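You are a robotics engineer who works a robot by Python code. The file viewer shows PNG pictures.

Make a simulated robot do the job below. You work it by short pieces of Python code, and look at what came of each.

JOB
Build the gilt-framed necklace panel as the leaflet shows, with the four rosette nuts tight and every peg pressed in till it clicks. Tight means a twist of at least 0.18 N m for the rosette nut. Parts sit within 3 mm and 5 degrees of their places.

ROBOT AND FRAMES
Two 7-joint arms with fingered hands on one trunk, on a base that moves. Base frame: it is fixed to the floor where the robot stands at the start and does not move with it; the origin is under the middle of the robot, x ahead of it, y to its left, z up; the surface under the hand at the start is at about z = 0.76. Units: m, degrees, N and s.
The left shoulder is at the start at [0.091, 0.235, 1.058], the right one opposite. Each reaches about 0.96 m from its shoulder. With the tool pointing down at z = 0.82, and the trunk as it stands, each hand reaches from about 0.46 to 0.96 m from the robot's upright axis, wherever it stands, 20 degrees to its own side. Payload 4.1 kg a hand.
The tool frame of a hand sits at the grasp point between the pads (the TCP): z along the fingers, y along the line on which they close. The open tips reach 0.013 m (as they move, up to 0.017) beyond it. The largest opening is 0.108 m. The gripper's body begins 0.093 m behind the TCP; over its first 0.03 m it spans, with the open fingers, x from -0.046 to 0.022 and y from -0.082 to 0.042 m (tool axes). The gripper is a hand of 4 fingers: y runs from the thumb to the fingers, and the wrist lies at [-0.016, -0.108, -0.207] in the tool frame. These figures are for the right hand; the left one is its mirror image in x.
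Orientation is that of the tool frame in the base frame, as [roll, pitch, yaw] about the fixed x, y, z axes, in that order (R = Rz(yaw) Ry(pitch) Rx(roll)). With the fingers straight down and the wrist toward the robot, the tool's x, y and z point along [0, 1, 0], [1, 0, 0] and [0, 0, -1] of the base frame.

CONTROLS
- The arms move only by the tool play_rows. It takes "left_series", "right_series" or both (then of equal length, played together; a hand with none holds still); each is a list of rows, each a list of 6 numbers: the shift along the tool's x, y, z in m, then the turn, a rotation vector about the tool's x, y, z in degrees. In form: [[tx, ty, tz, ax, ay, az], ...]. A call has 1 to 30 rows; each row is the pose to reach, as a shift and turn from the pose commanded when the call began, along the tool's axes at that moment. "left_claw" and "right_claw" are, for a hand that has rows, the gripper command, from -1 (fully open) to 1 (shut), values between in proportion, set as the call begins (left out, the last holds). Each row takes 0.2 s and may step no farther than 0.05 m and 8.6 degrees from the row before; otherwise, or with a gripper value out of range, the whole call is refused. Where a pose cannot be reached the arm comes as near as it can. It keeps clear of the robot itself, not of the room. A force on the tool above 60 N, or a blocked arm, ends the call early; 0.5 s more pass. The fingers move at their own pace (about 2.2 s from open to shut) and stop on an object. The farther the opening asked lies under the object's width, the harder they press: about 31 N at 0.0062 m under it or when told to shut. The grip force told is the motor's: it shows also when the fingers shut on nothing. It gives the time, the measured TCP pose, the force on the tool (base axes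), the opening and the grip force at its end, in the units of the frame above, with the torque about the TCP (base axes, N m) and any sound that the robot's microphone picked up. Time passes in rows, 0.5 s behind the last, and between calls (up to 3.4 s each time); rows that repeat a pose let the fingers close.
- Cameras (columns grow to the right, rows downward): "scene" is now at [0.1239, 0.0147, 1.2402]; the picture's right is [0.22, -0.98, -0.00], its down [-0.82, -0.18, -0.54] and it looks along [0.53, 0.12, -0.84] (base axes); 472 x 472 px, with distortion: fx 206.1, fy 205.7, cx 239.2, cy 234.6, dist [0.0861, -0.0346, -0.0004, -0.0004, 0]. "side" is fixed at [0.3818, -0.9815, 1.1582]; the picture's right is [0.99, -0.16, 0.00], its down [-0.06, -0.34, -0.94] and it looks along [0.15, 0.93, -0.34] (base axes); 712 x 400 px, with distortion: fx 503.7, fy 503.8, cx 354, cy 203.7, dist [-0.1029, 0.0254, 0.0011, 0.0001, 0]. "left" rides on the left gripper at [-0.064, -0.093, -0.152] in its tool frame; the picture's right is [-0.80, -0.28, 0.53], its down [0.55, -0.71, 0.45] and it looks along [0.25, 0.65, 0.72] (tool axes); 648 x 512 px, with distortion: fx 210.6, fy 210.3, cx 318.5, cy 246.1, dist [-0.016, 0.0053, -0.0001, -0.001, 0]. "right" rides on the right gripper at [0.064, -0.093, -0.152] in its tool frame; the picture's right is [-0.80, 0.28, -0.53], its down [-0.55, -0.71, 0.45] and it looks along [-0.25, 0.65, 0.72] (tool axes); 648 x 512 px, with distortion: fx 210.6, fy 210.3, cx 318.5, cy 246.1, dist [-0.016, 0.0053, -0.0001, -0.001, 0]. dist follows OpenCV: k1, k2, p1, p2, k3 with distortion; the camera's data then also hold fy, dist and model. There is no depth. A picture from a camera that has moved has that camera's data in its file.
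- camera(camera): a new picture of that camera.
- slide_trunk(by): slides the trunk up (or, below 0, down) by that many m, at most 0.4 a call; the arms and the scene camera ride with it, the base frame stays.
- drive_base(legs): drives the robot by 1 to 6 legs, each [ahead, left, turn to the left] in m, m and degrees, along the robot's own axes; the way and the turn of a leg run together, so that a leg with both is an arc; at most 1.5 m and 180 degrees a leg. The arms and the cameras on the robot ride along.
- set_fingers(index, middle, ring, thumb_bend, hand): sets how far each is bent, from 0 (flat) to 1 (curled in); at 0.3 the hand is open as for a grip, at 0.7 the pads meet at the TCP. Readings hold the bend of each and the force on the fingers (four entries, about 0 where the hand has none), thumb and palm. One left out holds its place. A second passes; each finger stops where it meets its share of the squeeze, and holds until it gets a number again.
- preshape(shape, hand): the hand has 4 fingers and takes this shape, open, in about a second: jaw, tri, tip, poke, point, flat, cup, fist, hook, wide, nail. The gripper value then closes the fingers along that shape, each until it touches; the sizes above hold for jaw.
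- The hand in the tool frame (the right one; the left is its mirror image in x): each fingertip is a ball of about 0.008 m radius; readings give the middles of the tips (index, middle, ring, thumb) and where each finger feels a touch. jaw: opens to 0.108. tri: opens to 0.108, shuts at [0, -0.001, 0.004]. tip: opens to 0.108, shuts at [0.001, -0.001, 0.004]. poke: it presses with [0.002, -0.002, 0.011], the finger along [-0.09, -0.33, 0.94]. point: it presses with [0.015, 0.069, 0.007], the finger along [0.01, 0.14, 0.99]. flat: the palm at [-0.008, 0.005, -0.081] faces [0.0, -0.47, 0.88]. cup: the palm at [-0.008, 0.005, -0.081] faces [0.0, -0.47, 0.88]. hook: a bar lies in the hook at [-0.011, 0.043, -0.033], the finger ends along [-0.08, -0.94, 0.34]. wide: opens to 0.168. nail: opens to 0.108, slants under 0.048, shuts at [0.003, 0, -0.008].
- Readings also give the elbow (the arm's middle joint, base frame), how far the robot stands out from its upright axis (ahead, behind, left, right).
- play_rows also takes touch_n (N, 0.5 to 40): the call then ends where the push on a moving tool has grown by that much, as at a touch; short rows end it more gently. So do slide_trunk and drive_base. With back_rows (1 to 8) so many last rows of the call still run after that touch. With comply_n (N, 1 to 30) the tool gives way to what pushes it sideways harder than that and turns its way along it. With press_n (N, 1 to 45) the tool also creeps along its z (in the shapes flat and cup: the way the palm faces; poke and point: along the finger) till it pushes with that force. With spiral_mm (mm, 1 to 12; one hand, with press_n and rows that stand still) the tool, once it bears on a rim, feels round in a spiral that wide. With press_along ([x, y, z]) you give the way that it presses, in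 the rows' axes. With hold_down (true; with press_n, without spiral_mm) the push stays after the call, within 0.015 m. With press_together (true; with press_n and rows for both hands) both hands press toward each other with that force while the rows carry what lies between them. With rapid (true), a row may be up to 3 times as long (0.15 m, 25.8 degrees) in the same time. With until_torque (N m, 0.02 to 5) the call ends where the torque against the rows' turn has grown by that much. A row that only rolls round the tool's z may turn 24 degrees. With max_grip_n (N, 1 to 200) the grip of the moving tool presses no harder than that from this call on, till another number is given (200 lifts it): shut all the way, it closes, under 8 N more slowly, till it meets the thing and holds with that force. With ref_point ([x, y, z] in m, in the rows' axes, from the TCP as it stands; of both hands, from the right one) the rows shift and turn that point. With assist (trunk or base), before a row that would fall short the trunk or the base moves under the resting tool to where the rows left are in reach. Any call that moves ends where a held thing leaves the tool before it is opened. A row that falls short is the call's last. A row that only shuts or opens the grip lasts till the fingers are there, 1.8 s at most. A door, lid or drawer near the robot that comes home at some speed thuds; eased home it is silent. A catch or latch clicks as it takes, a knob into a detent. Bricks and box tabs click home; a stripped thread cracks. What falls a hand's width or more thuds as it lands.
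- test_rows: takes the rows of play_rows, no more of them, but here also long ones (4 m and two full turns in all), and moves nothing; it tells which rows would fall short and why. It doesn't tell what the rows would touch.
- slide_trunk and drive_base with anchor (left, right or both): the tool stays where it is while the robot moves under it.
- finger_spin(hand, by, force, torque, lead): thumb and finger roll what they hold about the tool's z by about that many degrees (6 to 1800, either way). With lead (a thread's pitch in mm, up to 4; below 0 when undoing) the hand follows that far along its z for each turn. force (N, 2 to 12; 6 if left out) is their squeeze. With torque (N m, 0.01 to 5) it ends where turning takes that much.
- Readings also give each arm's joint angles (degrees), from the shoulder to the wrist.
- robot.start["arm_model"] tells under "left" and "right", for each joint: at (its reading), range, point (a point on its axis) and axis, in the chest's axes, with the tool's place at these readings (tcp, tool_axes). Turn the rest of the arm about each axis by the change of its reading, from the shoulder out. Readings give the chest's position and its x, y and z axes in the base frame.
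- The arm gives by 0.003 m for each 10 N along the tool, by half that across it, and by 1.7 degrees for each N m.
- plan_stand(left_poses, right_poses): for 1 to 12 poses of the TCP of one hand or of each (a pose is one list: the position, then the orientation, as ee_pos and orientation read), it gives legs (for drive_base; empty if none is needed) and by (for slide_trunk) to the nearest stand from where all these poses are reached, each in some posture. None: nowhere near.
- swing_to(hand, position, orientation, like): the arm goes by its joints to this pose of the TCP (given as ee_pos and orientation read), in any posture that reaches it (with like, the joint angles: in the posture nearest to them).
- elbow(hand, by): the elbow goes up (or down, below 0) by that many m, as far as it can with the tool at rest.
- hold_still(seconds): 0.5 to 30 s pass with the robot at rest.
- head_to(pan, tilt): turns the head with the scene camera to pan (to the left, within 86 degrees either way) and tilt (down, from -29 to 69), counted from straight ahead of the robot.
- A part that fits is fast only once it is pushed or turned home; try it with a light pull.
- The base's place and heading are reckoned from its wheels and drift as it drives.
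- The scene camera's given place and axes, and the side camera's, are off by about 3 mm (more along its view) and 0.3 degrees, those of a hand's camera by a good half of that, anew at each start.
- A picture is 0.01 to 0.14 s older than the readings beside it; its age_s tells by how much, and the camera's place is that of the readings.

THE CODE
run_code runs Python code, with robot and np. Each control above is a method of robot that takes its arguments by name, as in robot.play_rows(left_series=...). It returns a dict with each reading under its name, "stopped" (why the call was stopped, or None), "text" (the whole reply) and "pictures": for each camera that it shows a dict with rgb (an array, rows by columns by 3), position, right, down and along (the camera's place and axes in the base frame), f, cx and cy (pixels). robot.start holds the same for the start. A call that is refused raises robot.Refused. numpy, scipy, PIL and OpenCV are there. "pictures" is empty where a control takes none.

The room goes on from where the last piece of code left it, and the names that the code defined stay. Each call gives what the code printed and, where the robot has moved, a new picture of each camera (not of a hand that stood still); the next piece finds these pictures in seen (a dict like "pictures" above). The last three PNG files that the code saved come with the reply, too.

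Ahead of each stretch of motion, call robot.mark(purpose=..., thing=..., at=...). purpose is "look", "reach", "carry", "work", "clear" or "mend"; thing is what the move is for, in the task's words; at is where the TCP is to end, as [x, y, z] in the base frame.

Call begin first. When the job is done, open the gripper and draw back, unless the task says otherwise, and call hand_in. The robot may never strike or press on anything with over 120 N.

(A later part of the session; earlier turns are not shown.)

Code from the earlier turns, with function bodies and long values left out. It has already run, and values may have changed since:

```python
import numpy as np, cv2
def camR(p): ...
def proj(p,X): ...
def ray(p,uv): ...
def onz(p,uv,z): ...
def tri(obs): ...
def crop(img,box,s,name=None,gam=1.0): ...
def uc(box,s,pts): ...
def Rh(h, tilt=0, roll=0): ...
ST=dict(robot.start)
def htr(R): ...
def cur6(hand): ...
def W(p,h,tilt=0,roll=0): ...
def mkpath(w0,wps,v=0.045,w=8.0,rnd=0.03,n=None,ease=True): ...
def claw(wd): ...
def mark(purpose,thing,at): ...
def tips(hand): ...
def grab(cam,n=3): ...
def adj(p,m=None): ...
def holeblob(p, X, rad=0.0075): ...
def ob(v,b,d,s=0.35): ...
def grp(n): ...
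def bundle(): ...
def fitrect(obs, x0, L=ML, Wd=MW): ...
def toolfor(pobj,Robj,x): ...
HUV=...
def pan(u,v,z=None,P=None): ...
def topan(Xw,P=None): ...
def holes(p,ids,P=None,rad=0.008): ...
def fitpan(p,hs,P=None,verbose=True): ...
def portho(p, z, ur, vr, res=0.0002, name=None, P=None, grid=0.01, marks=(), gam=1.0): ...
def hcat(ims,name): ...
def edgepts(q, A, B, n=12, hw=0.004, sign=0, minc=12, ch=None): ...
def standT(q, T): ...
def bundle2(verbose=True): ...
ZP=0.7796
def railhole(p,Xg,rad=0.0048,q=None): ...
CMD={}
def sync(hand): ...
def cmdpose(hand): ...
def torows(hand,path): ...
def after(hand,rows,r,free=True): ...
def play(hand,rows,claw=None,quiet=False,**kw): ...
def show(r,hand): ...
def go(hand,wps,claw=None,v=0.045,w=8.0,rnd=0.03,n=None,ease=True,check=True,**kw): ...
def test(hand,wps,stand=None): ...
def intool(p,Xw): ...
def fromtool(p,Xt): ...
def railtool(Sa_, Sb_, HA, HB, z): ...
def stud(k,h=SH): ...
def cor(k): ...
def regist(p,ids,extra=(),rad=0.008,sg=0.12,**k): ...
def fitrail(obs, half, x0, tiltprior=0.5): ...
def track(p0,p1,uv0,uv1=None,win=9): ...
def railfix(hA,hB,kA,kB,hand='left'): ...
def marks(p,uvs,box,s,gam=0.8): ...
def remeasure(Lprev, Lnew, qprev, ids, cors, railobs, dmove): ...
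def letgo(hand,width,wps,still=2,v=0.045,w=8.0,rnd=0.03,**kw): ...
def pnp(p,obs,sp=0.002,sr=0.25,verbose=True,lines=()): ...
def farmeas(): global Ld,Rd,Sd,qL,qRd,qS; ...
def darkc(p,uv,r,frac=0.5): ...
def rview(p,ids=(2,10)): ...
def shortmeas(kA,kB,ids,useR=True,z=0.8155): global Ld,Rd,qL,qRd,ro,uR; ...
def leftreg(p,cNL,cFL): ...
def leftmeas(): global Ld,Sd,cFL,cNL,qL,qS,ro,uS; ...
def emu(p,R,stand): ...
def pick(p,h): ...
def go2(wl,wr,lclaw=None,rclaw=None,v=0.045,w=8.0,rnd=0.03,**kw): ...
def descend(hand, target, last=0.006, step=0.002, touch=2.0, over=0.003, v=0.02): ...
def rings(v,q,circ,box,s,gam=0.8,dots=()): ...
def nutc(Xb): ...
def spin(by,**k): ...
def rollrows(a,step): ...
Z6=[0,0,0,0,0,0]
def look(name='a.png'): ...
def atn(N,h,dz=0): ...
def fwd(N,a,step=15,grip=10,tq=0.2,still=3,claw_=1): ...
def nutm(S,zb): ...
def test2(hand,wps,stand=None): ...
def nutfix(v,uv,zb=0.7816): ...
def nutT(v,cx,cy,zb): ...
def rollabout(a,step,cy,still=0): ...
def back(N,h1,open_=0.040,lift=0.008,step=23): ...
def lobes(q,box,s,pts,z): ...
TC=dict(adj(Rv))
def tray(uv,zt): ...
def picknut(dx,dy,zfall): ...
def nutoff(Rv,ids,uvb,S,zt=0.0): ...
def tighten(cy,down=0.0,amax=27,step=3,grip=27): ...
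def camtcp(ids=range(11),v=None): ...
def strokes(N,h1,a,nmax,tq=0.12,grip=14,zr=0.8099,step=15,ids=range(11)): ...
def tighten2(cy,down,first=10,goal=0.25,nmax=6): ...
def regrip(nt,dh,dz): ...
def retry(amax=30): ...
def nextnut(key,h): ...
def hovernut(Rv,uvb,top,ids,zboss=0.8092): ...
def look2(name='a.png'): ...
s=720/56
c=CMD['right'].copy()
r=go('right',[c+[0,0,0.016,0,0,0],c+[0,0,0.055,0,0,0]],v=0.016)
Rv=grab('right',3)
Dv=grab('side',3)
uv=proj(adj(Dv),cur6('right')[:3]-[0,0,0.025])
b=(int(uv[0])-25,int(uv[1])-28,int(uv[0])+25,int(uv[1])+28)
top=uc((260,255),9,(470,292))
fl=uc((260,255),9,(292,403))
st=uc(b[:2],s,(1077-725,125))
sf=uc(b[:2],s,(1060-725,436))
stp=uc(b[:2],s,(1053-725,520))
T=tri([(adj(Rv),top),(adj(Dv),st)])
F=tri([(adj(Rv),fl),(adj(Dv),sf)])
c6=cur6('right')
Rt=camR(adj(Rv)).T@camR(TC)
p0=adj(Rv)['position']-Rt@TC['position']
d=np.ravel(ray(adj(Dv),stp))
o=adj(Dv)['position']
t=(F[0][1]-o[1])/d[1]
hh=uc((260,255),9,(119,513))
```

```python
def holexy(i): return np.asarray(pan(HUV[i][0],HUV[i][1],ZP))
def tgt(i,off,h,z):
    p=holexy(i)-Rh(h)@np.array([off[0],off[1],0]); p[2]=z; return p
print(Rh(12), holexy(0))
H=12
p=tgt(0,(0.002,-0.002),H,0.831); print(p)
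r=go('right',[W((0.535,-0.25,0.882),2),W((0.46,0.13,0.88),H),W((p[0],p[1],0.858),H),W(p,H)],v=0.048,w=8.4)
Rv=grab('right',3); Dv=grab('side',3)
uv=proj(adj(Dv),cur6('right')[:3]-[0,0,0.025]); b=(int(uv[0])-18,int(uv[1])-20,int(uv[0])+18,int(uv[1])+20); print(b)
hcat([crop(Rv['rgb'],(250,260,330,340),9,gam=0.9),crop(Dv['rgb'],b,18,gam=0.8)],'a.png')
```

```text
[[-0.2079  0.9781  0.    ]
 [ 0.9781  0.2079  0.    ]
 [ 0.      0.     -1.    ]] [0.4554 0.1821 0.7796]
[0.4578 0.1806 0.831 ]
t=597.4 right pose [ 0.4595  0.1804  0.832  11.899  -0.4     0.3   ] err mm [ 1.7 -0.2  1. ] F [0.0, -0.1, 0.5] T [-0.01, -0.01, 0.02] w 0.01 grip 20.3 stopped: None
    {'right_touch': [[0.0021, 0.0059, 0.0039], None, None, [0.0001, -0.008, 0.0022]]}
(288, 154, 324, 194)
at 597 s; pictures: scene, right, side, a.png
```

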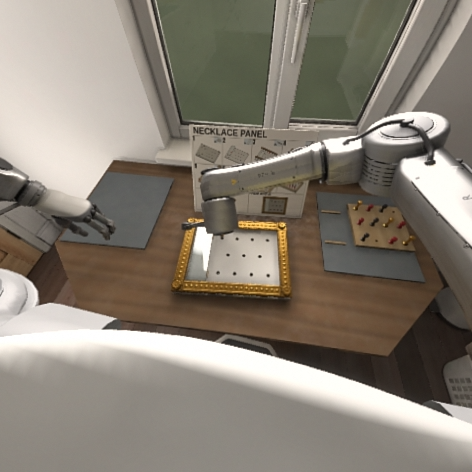

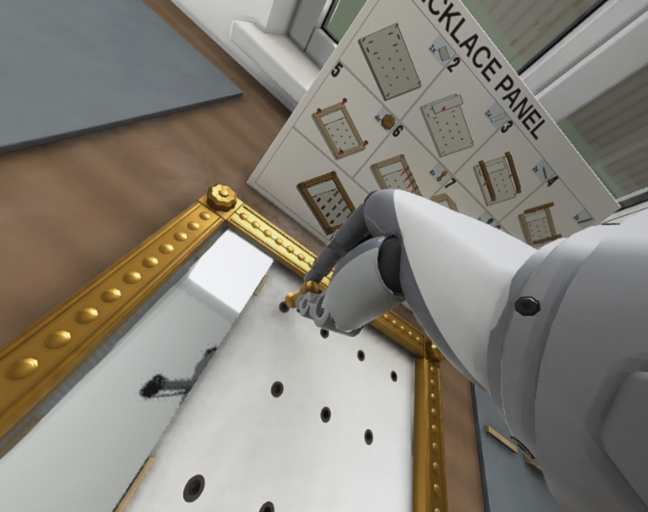

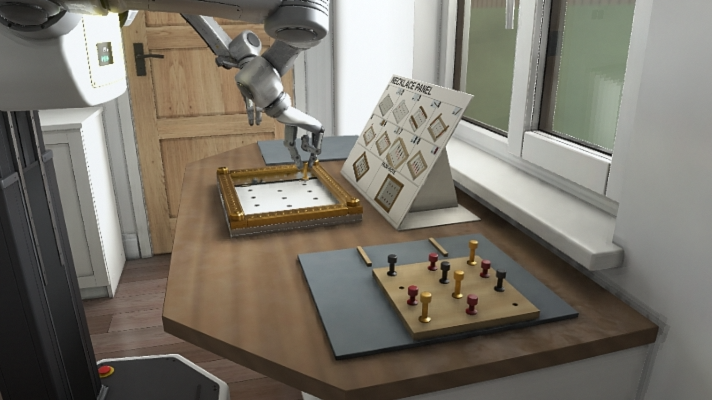

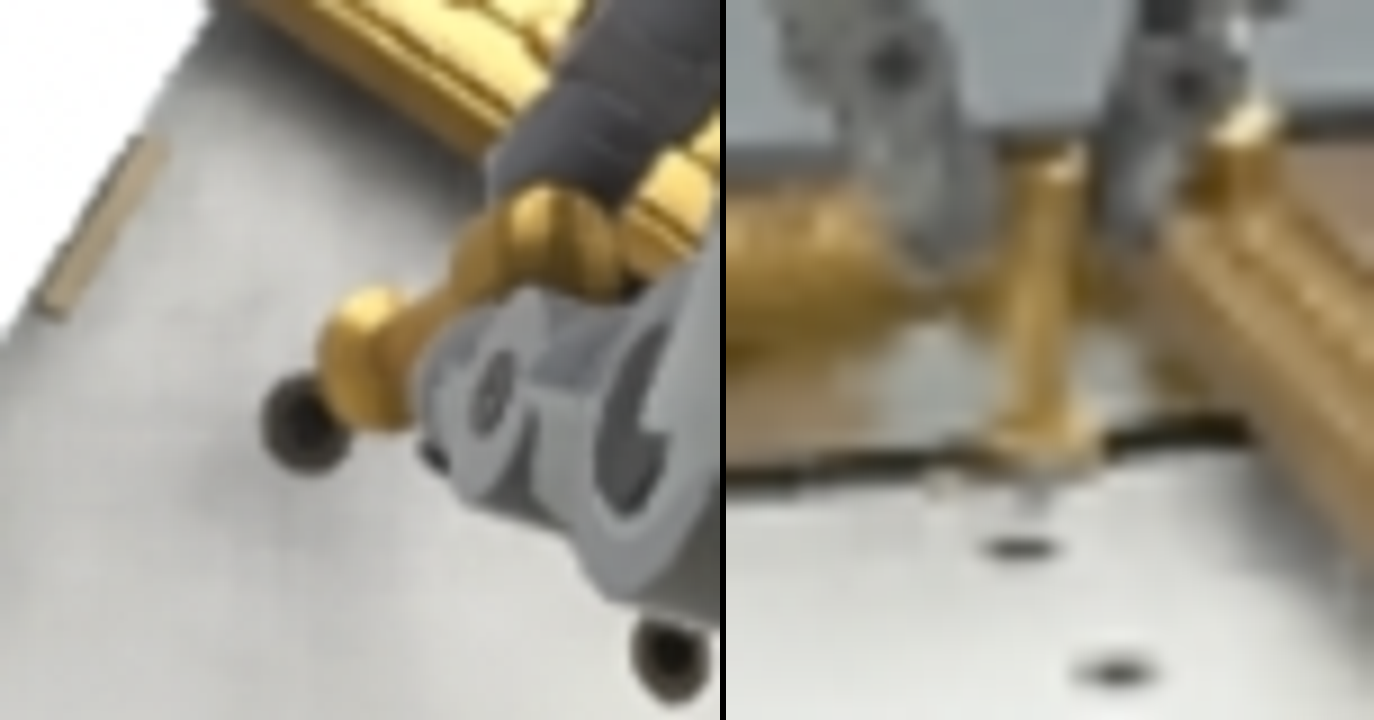

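```python
from scipy.ndimage import map_coordinates, gaussian_filter
from scipy.optimize import minimize
def goldness(rgb):
    a=rgb.astype(float); return (a[...,0]-a[...,2])/(a.sum(-1)/3+20)
def fitcirc(v,zt,c0,rad,arc=(-60,150),feat=None,fitr=False):
    # circle in the tool plane z=zt; arc angles measured in tool xy
    img=v['rgb'].astype(float)
    th=np.radians(np.linspace(arc[0],arc[1],40)); u=np.stack([np.cos(th),np.sin(th),0*th],1)
    def samp(P):
        uv=proj(TC,P); return np.stack([map_coordinates(img[...,k],[uv[:,1],uv[:,0]],order=3,mode='nearest') for k in range(3)],1)
    def cost(x):
        C=np.array([x[0]*1e-3,x[1]*1e-3,zt]); R=(x[2]*1e-3 if fitr else rad)
        d=samp(C+(R+0.0007)*u)-samp(C+(R-0.0007)*u)
        return -np.mean(np.sqrt(np.linalg.norm(d,axis=1)+1))
    x0=np.r_[np.array(c0)*1e3,rad*1e3] if fitr else np.array(c0)*1e3
    res=minimize(cost,x0,method='Nelder-Mead',options=dict(xatol=0.02,fatol=1e-3,initial_simplex=np.vstack([x0,x0+0.8*np.eye(len(x0))])))
    return res.x*1e-3,-res.fun
res=fitcirc(Rv,0.0335,(0.003,-0.001),0.0082,arc=(-40,140),fitr=True); print(res)
res2=fitcirc(Rv,0.0335,(0.003,-0.001),0.0082,arc=(-90,130),fitr=True); print(res2)
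tcp,q=camtcp([2,3,4,5,6,7],Rv); print(tcp,cur6('right'))
Rt=camR(q).T@camR(TC)
print(Rt)
Fw=tcp+Rt@np.array([res2[0][0],res2[0][1],0.0335]); print('flange',Fw,'hole',holexy(0),(Fw-holexy(0))*1e3)
print('hole px',(proj(q,holexy(0))+0.5-[250,260])*9)
im=rings(Rv,q,[(Fw,res2[0][2],(255,0,0)),(holexy(0),0.00575,(0,255,0)),(holexy(1),0.00575,(0,255,0)),(tcp+Rt@np.array([0.003,-0.0005,-0.0045]),0.007,(255,0,255))],np.array((250,260,330,340)),11,gam=0.9)
im.save('a.png')
```

```text
(array([ 0.0039, -0.0015,  0.007 ]), np.float64(7.360116349592357))
(array([ 0.0032, -0.0022,  0.0077]), np.float64(7.651623612246482))
[0.4599 0.1803 0.831 ] [ 0.4595  0.1804  0.832  11.899  -0.4     0.3   ]
[[-0.2043  0.9789  0.0089]
 [ 0.9789  0.2043  0.0041]
 [ 0.0022  0.0095 -1.    ]]
flange [0.4573 0.1831 0.7975] hole [0.4554 0.1821 0.7796] [ 1.9663  0.9909 17.9035]
hole px [308.6134 423.8573]
at 597 s; pictures: a.png
```

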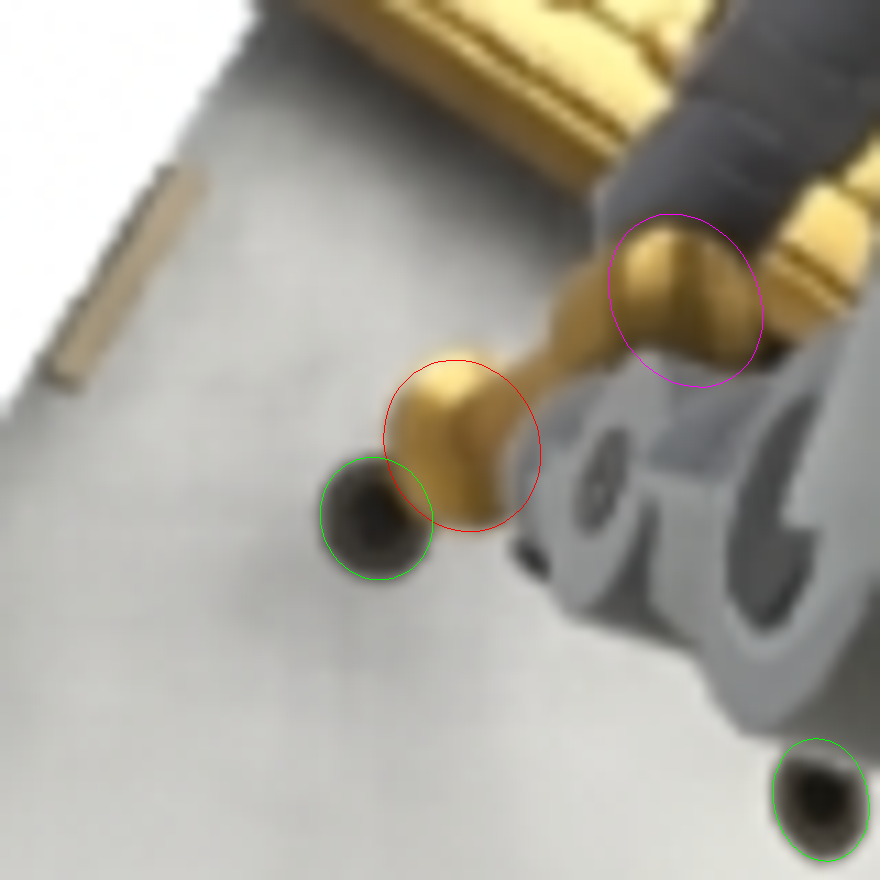

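```python
Dv=grab('side',6)
qd=regist(Dv,[1,2,3,4,5,6,7,8,9,10],sp=0.004,sr=0.5)
Fw=tcp+Rt@np.array([0.003,-0.0013,0.0335]); Tw=tcp+Rt@np.array([0.003,-0.0005,-0.0045]); ax=(Fw-Tw)/np.linalg.norm(Fw-Tw)
circ=[(Fw,0.0078,(255,0,0)),(Tw,0.0065,(255,0,255)),(Tw+ax*0.011,0.0065,(255,0,255)),(Tw+ax*0.02,0.0037,(255,0,255)),(Tw+ax*0.03,0.0037,(255,0,255)),(Fw+ax*0.01,0.003,(0,0,255)),(holexy(0),0.00575,(0,255,0)),(holexy(1),0.00575,(0,255,0))]
bx=np.array((292,158,320,194))
hcat([rings(Dv,qd,circ,bx,24),crop(Dv['rgb'],bx,24,gam=0.8)],'a.png')
print((Fw-holexy(0))*1e3,ax)
```

```text
side pnp shift mm [-6.73  0.63  0.08] rot [-0.1  -0.   -0.47] res px [ 0.12  0.02  0.09  0.05 -1.21 -1.31 -0.01 -0.01  0.03  0.03 -0.05  0.07  0.01 -0.02 -0.04 -0.05  0.02  0.04] lines/sig []
  holes [1, 2, 3, 4, 5, 6, 7, 8, 9]
[ 2.8968  1.0209 17.9119] [-0.0117 -0.0002 -0.9999]
at 597 s; pictures: a.png
```

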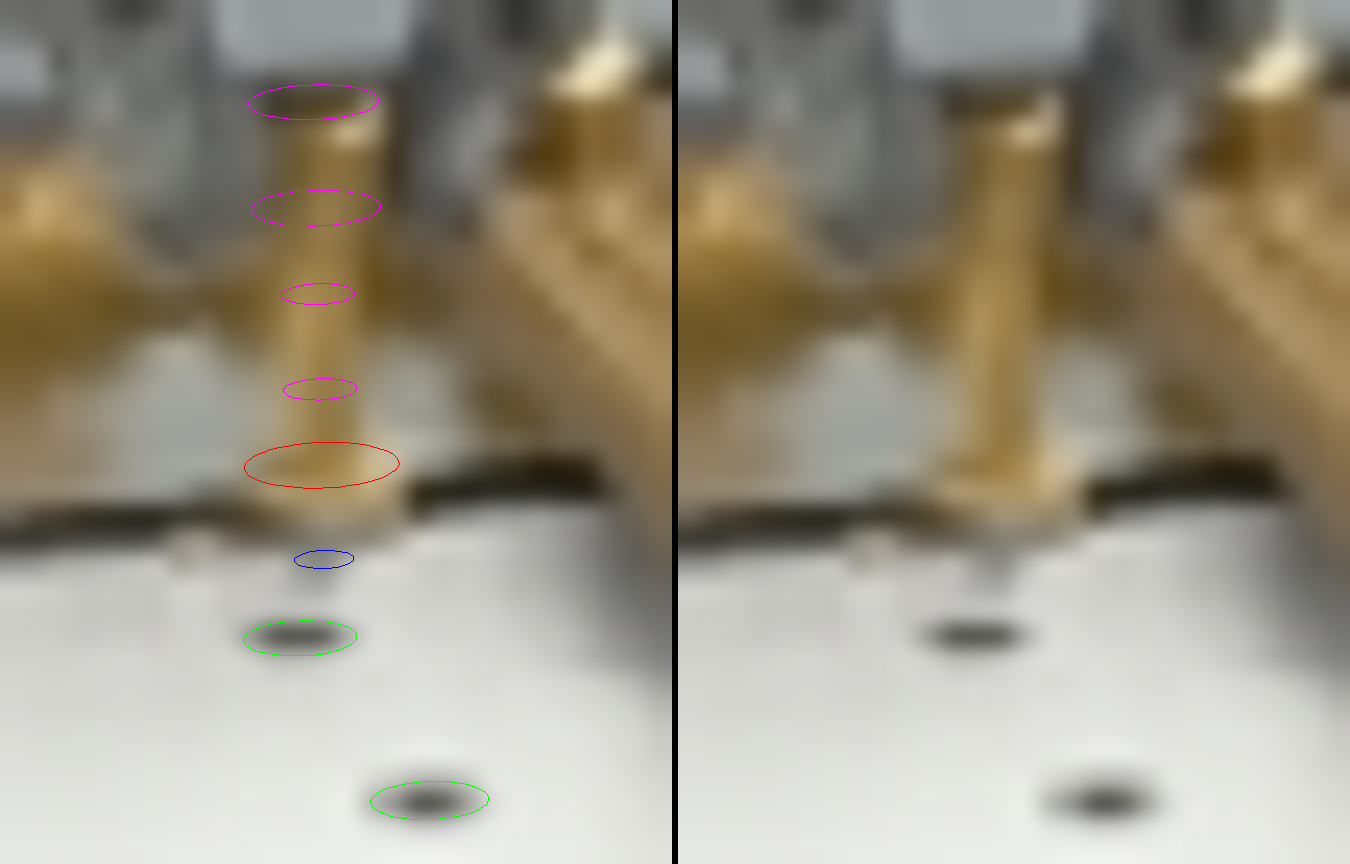

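```python
c=CMD['right'].copy()
r=play('right',torows('right',[c+[-0.0028,-0.0007,-0.001,0,0,0],c+[-0.0028,-0.0007,-0.003,0,0,0]]))
def lookp(i,name='a.png'):
    Rv=grab('right',3); Dv=grab('side',5)
    uv=proj(adj(Dv),holexy(i)+[0,0,0.02]); b=(int(uv[0])-14,int(uv[1])-18,int(uv[0])+14,int(uv[1])+18)
    hcat([crop(Rv['rgb'],(265,265,330,330),11,gam=0.9),crop(Dv['rgb'],b,20,gam=0.8)],name); print(b); return Rv,Dv
Rv,Dv=lookp(0)
tcp,q=camtcp([2,3,4,5,6,7],Rv); Rt=camR(q).T@camR(TC); Fw=tcp+Rt@np.array([0.003,-0.0013,0.0335]); print(tcp,(Fw-holexy(0))*1e3)
```

```text
t=598.3 right pose [ 0.4566  0.179   0.8288 11.899  -0.4     0.3   ] err mm [ 1.6 -0.9  0.8] F [-0.6, 0.1, -0.1] T [0.02, -0.02, -0.01] w 0.0082 grip 20.4 stopped: None
    {'right_touch': [[0.0013, 0.0063, 0.004], None, None, [-0.0001, -0.0084, 0.0031]]}
(290, 159, 318, 195)
[0.4568 0.1798 0.8282] [-0.2409  0.5656 15.1067]
at 598 s; pictures: scene, right, side, a.png
```

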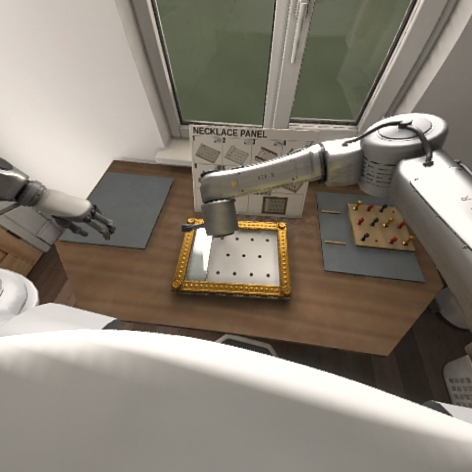

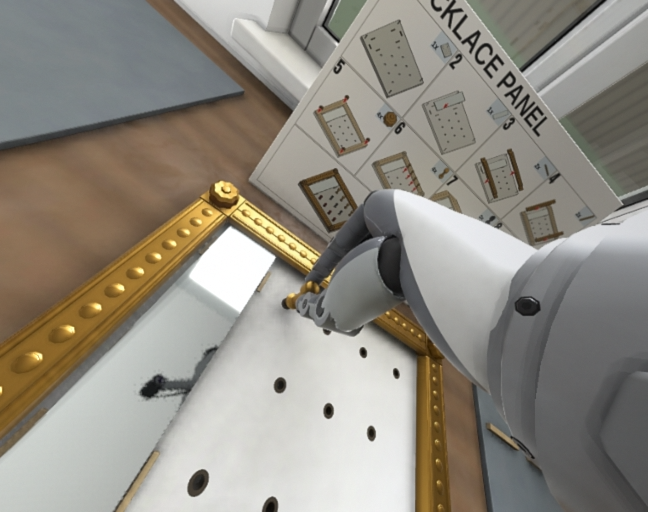

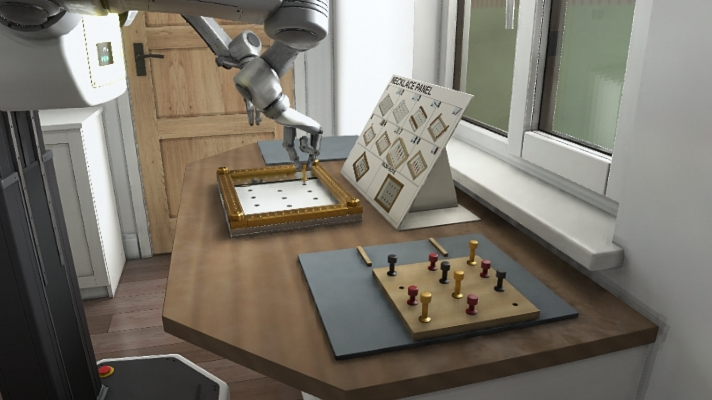

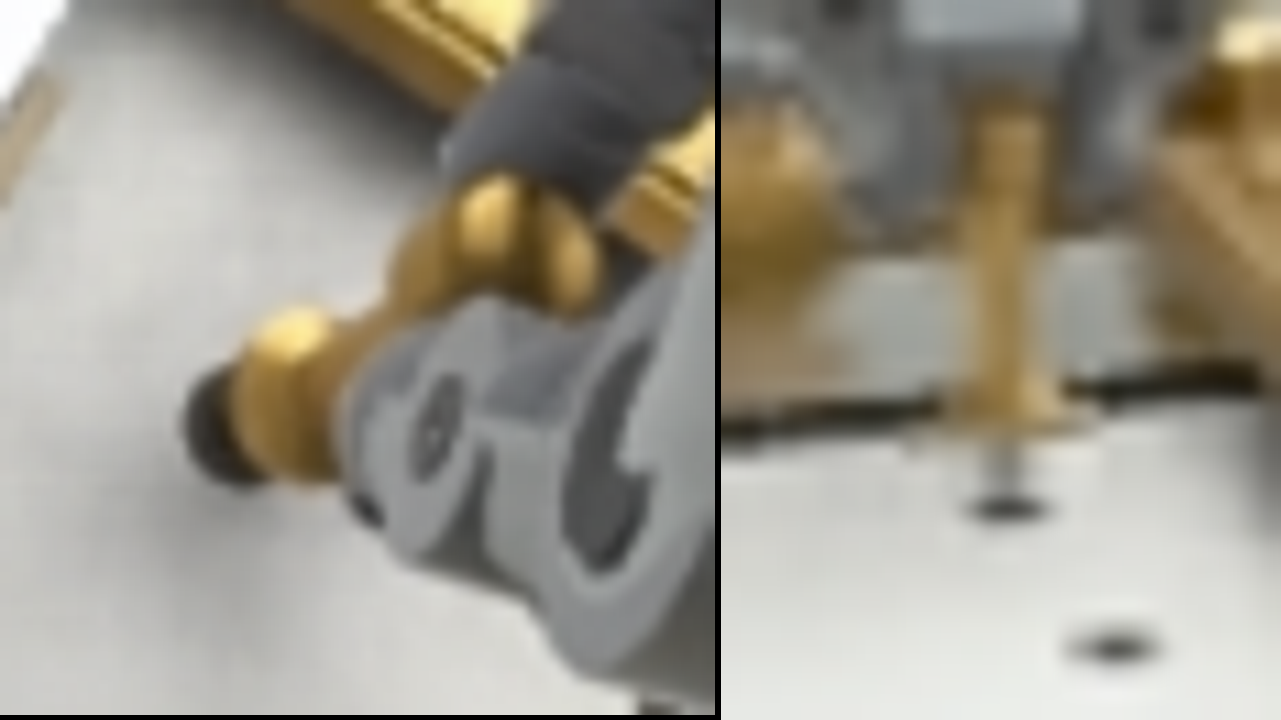

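```python
def ovl(Rv,q,i,Fw,Tw=None,name='a.png'):
    hx=holexy(i)
    circ=[(Fw,0.0078,(255,0,0)),(hx,0.00575,(0,255,0))]+[(hx+[0,0,z],0.0078,(0,255,255)) for z in (Fw[2]-hx[2],)]
    if Tw is not None: circ.append((Tw,0.0065,(255,0,255)))
    im=rings(Rv,q,circ,np.array((272,272,328,322)),16,gam=0.9); im.save(name)
ovl(Rv,q,0,Fw,tcp+Rt@np.array([0.003,-0.0005,-0.0045]))
```

```text
at 598 s; pictures: a.png
```

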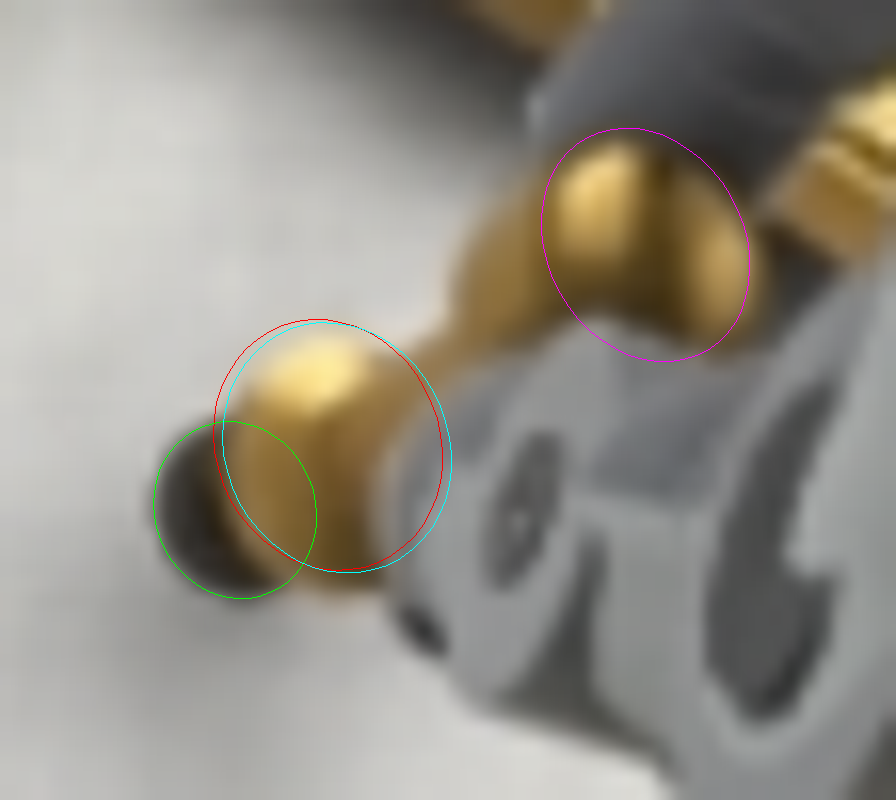

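```python
print(ST['right_fingertips'])
mark('work','gold peg',[0.457,0.180,0.818])
c=CMD['right'].copy()
rows=[c+[0.0004,0.0007,-z,0,0,0] for z in (0.001,0.003,0.005,0.007,0.009,0.011,0.013)]
r=play('right',torows('right',rows),touch_n=3)
print(ST['right_fingertips'])
Rv,Dv=lookp(0)
```

```text
[[0.0008, 0.0106, 0.0045], [-0.0102, -0.0031, -0.0632], [-0.0269, -0.0034, -0.0712], [0.0002, -0.0139, 0.002]]
t=599.9 right pose [ 0.4572  0.18    0.8239 11.899  -0.4     0.3   ] err mm [0. 0. 0.] F [0.2, -0.5, -0.8] T [0.01, -0.01, -0.01] w 0.0082 grip 20.1 stopped: stopped in row 6 (right hand): the force on the tool changed by as much as was asked; the commanded pose now lies on the row's line, as far along as the tool got
    {'right_touch': [[0.001, 0.0064, 0.0043], None, None, [-0.0005, -0.0084, 0.0029]]}
[[0.0008, 0.011, 0.0031], [-0.0102, -0.0031, -0.0632], [-0.0269, -0.0034, -0.0712], [0.0002, -0.0139, 0.002]]
(290, 159, 318, 195)
at 600 s; pictures: scene, right, side, a.png
```

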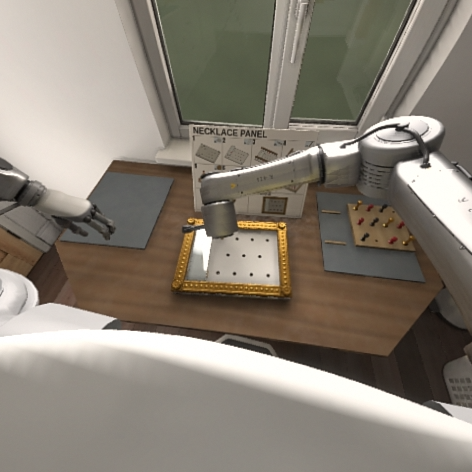

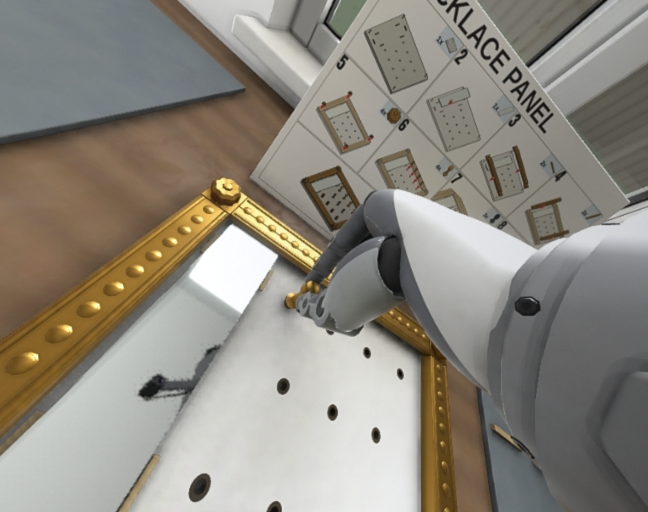

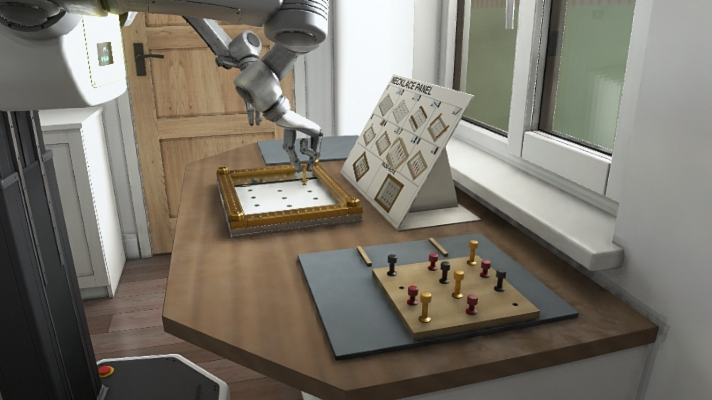

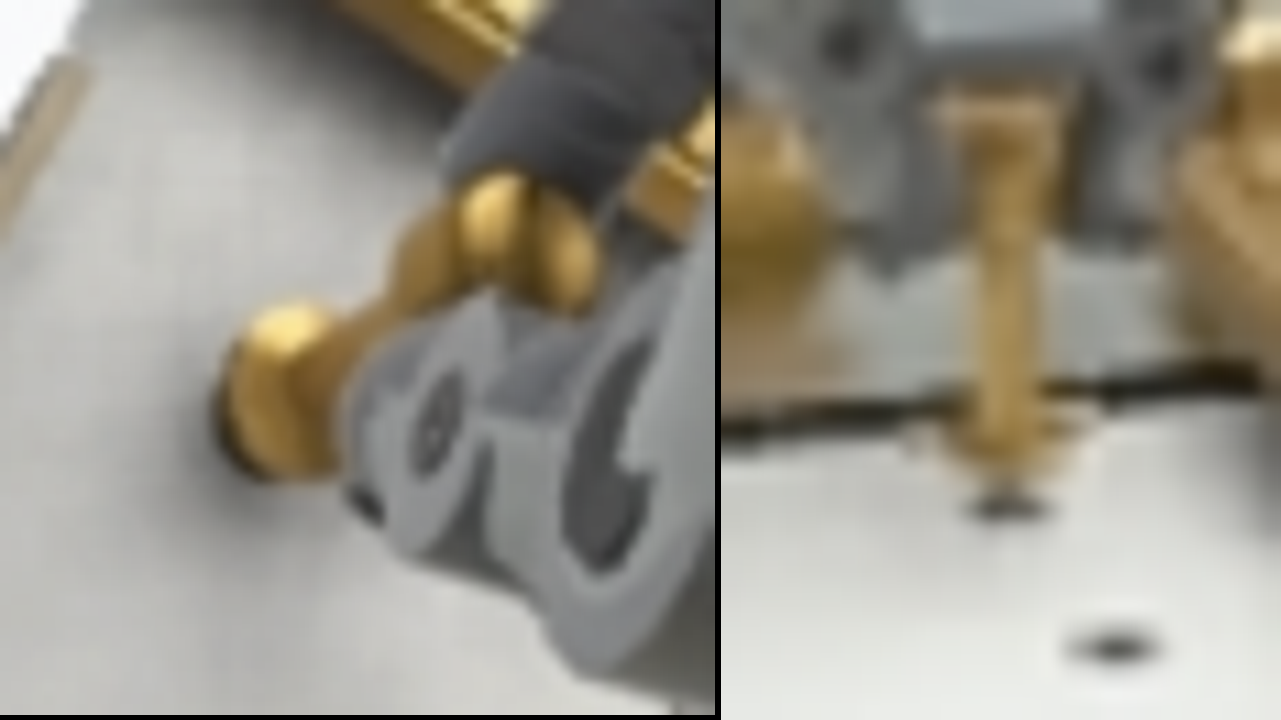

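```python
r=play('right',[Z6]*6,press_n=15)
print(ST['right_fingertips']); print([l for l in r['text'].split('\n') if 'sound' in l or 'click' in l])
Rv,Dv=lookp(0)
```

```text
t=601.4 right pose [ 0.4572  0.1823  0.8173 11.9983 -0.5     0.4   ] err mm [0. 0. 0.] F [0.8, 0.0, 8.7] T [0.0, -0.04, -0.01] w 0.0086 grip 20.0 stopped: None
    {'right_mean force': [0.14, 0.16, 8.52], 'right_touch': [[0.0014, 0.0065, 0.0048], None, None, [-0.0004, -0.0079, 0.0016]], 'heard': 'snap'}
[[0.0008, 0.011, 0.0031], [-0.0102, -0.0031, -0.0632], [-0.0269, -0.0034, -0.0712], [0.0001, -0.0133, 0.0019]]
[]
(290, 159, 318, 195)
at 601 s; pictures: scene, right, side, a.png
```

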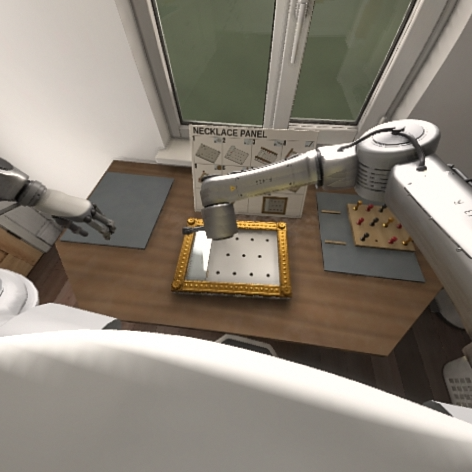

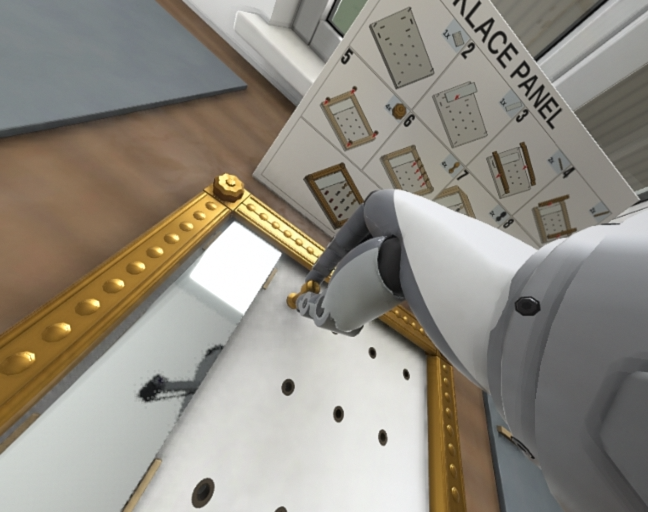

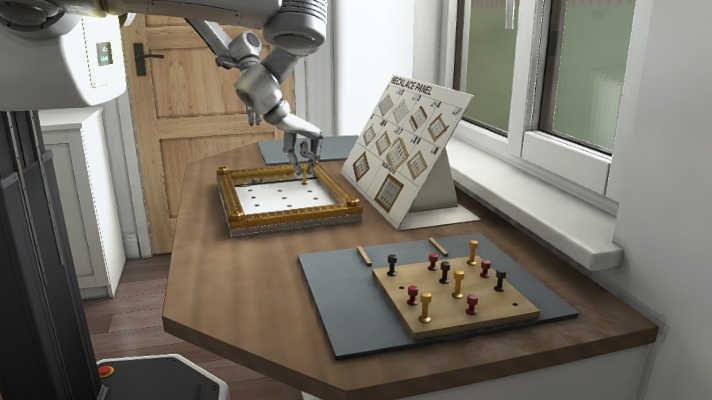

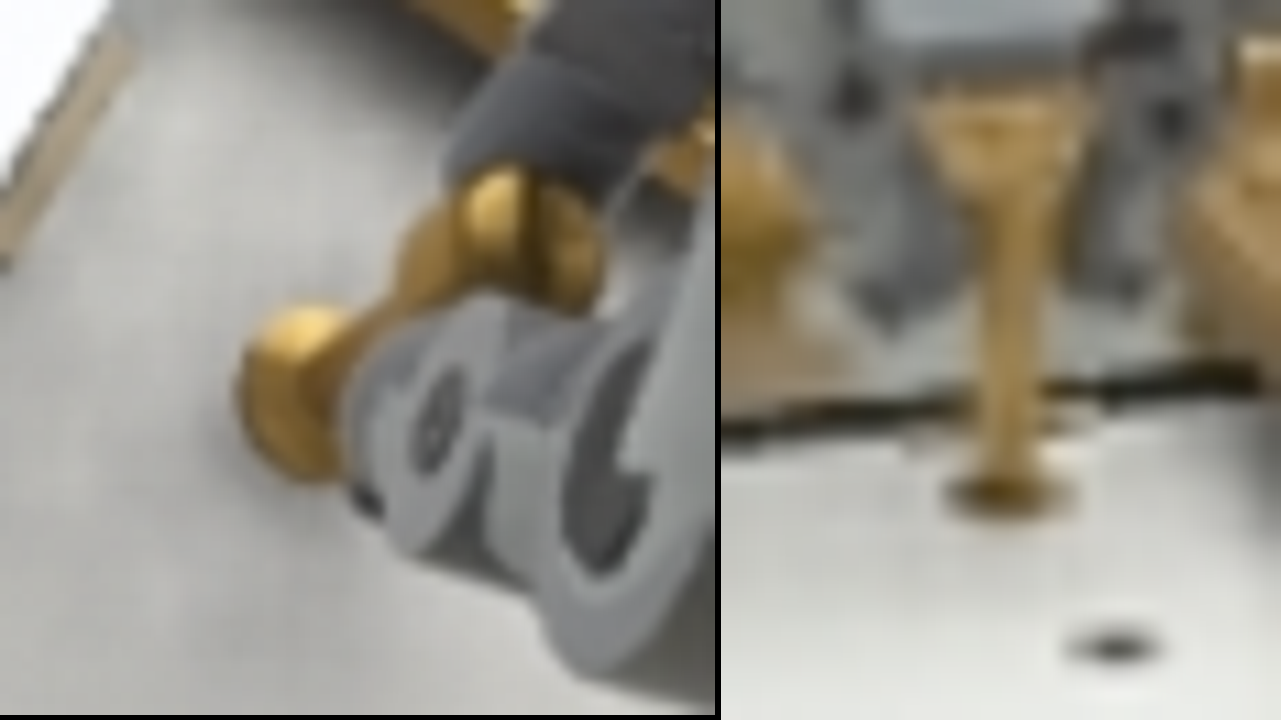

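```python
z0=cur6('right')[2]
r=play('right',[[0,0,-0.0025,0,0,0],[0,0,-0.0045,0,0,0],[0,0,-0.0045,0,0,0],[0,0,-0.0045,0,0,0]])
print(cur6('right')[2]-z0)
Rv,Dv=lookp(0)
```

```text
t=602.2 right pose [ 0.4576  0.1808  0.8174 11.899  -0.4     0.3   ] err mm [ 0.4 -1.5 -4.4] F [1.1, 0.1, 0.6] T [0.02, -0.05, -0.04] w 0.0085 grip 19.9 stopped: None
    {'right_mean force': [0.45, 0.41, 1.0], 'right_touch': [[0.0007, 0.0072, 0.0036], None, None, [0.0003, -0.0084, 0.002]]}
9.999999999998899e-05
(290, 159, 318, 195)
at 602 s; pictures: scene, side, a.png
```

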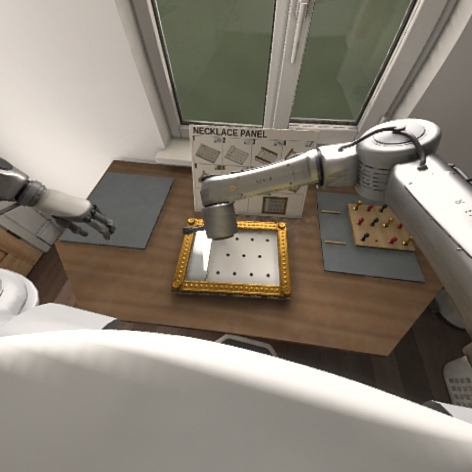

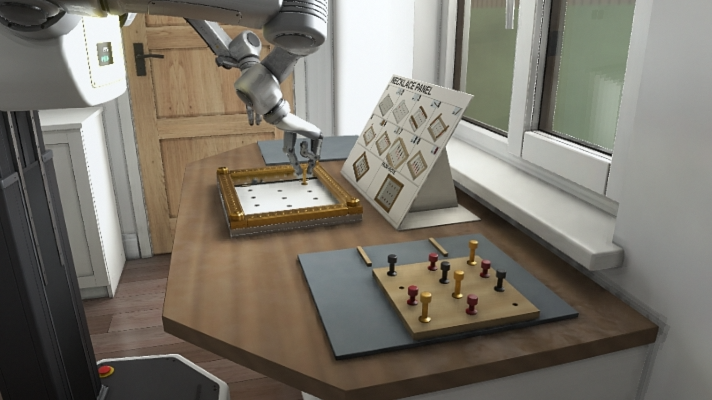

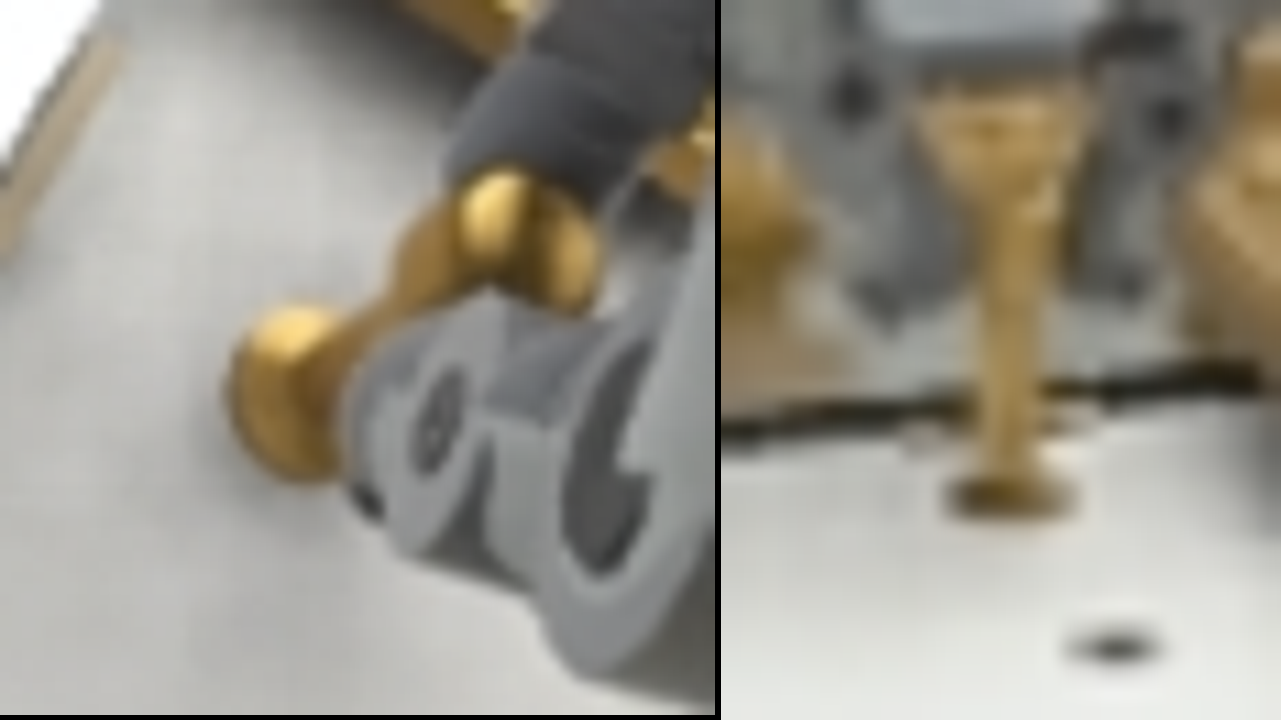

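```python
r=play('right',[[0,0,-0.003,0,0,0]]*3)
print(cur6('right')[2]-z0)
Rv,Dv=lookp(0)
```

```text
t=603.0 right pose [ 0.4574  0.1815  0.8191 11.9    -0.2     0.    ] err mm [ 0.3 -0.7 -5.7] F [0.4, -0.1, -6.4] T [0.0, -0.03, -0.01] w 0.0084 grip 20.0 stopped: None
    {'right_mean force': [-0.01, 0.27, -6.12], 'right_touch': [[0.0024, 0.0071, 0.0041], None, None, [-0.0001, -0.0081, 0.0031]]}
0.0018000000000000238
(290, 159, 318, 195)
at 603 s; pictures: scene, side, a.png
```

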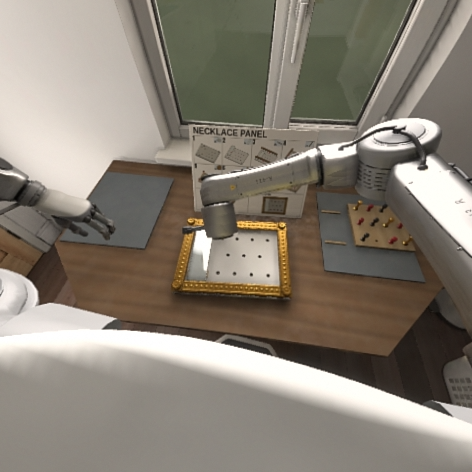

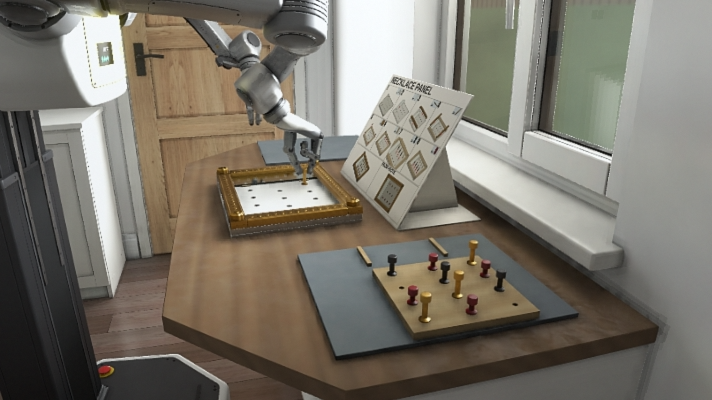

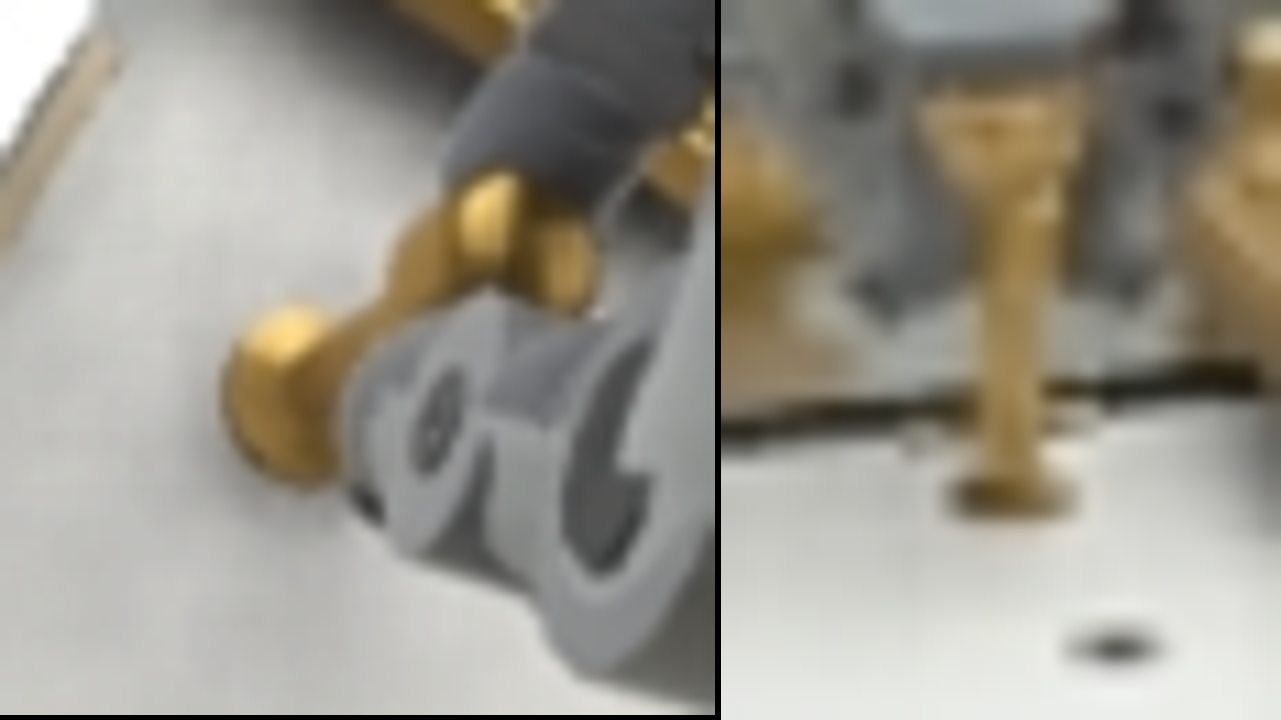

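```python
tcp,q=camtcp([2,3,4,5,6,7],Rv); Rt=camR(q).T@camR(TC); print(tcp,cur6('right'))
hx=holexy(0)
for z in (0,0.002): print(Rt.T@(hx+[0,0,z]-tcp))
im=rings(Rv,q,[(hx+[0,0,0.001],0.0078,(255,0,0)),(hx+[0,0,0.0385],0.0065,(255,0,255)),(hx+[0,0,0.0285],0.0065,(255,0,255))],np.array((272,272,328,322)),16,gam=0.9); im.save('a.png')
print(ST['right_fingertips'])
```

```text
[0.4574 0.181  0.8166] [ 0.4574  0.1815  0.8191 11.9    -0.2     0.    ]
[ 0.0015 -0.002   0.037 ]
[ 0.0015 -0.002   0.035 ]
[[0.0009, 0.0118, 0.0051], [-0.0102, -0.0031, -0.0632], [-0.0269, -0.0034, -0.0712], [0.0001, -0.0133, 0.0019]]
at 603 s; pictures: a.png
```

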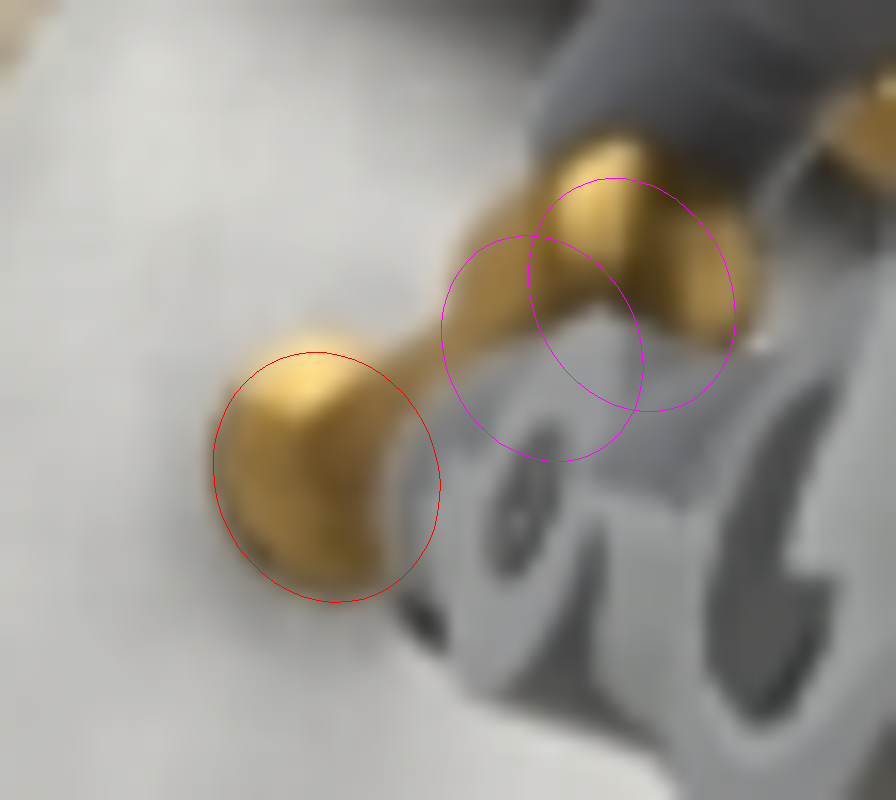

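```python
mark('clear','gold peg',[0.457,0.181,0.85])
CMD['right'][:3]=cur6('right')[:3]+[-0.001,0,0.002]
c=CMD['right'].copy()
r=letgo('right',0.031,[c+[0,0,0.028,0,0,0]],still=2,v=0.02)
Rv,Dv=lookp(0)
tcp,q=camtcp([2,3,4,5,6,7],Rv); Rt=camR(q).T@camR(TC); print(tcp,cur6('right'))
hx=holexy(0)
im=rings(Rv,q,[(hx+[0,0,0.001],0.0078,(255,0,0)),(hx+[0,0,0.040],0.0065,(255,0,255)),(hx+[0,0,0.030],0.0065,(255,0,255))],np.array((262,275,318,325)),16,gam=0.9); im.save('b.png')
```

```text
t=606.0 right pose [ 0.4564  0.1802  0.849  11.9    -0.3    -0.    ] err mm [ 0.  -1.3 -0.1] F [-0.2, 0.4, -0.4] T [0.01, -0.01, 0.01] w 0.0336 grip 0.1 stopped: None
(290, 159, 318, 195)
[0.4566 0.1814 0.8471] [ 0.4564  0.1802  0.849  11.9    -0.3    -0.    ]
at 606 s; pictures: scene, right, side, a.png, b.png
```

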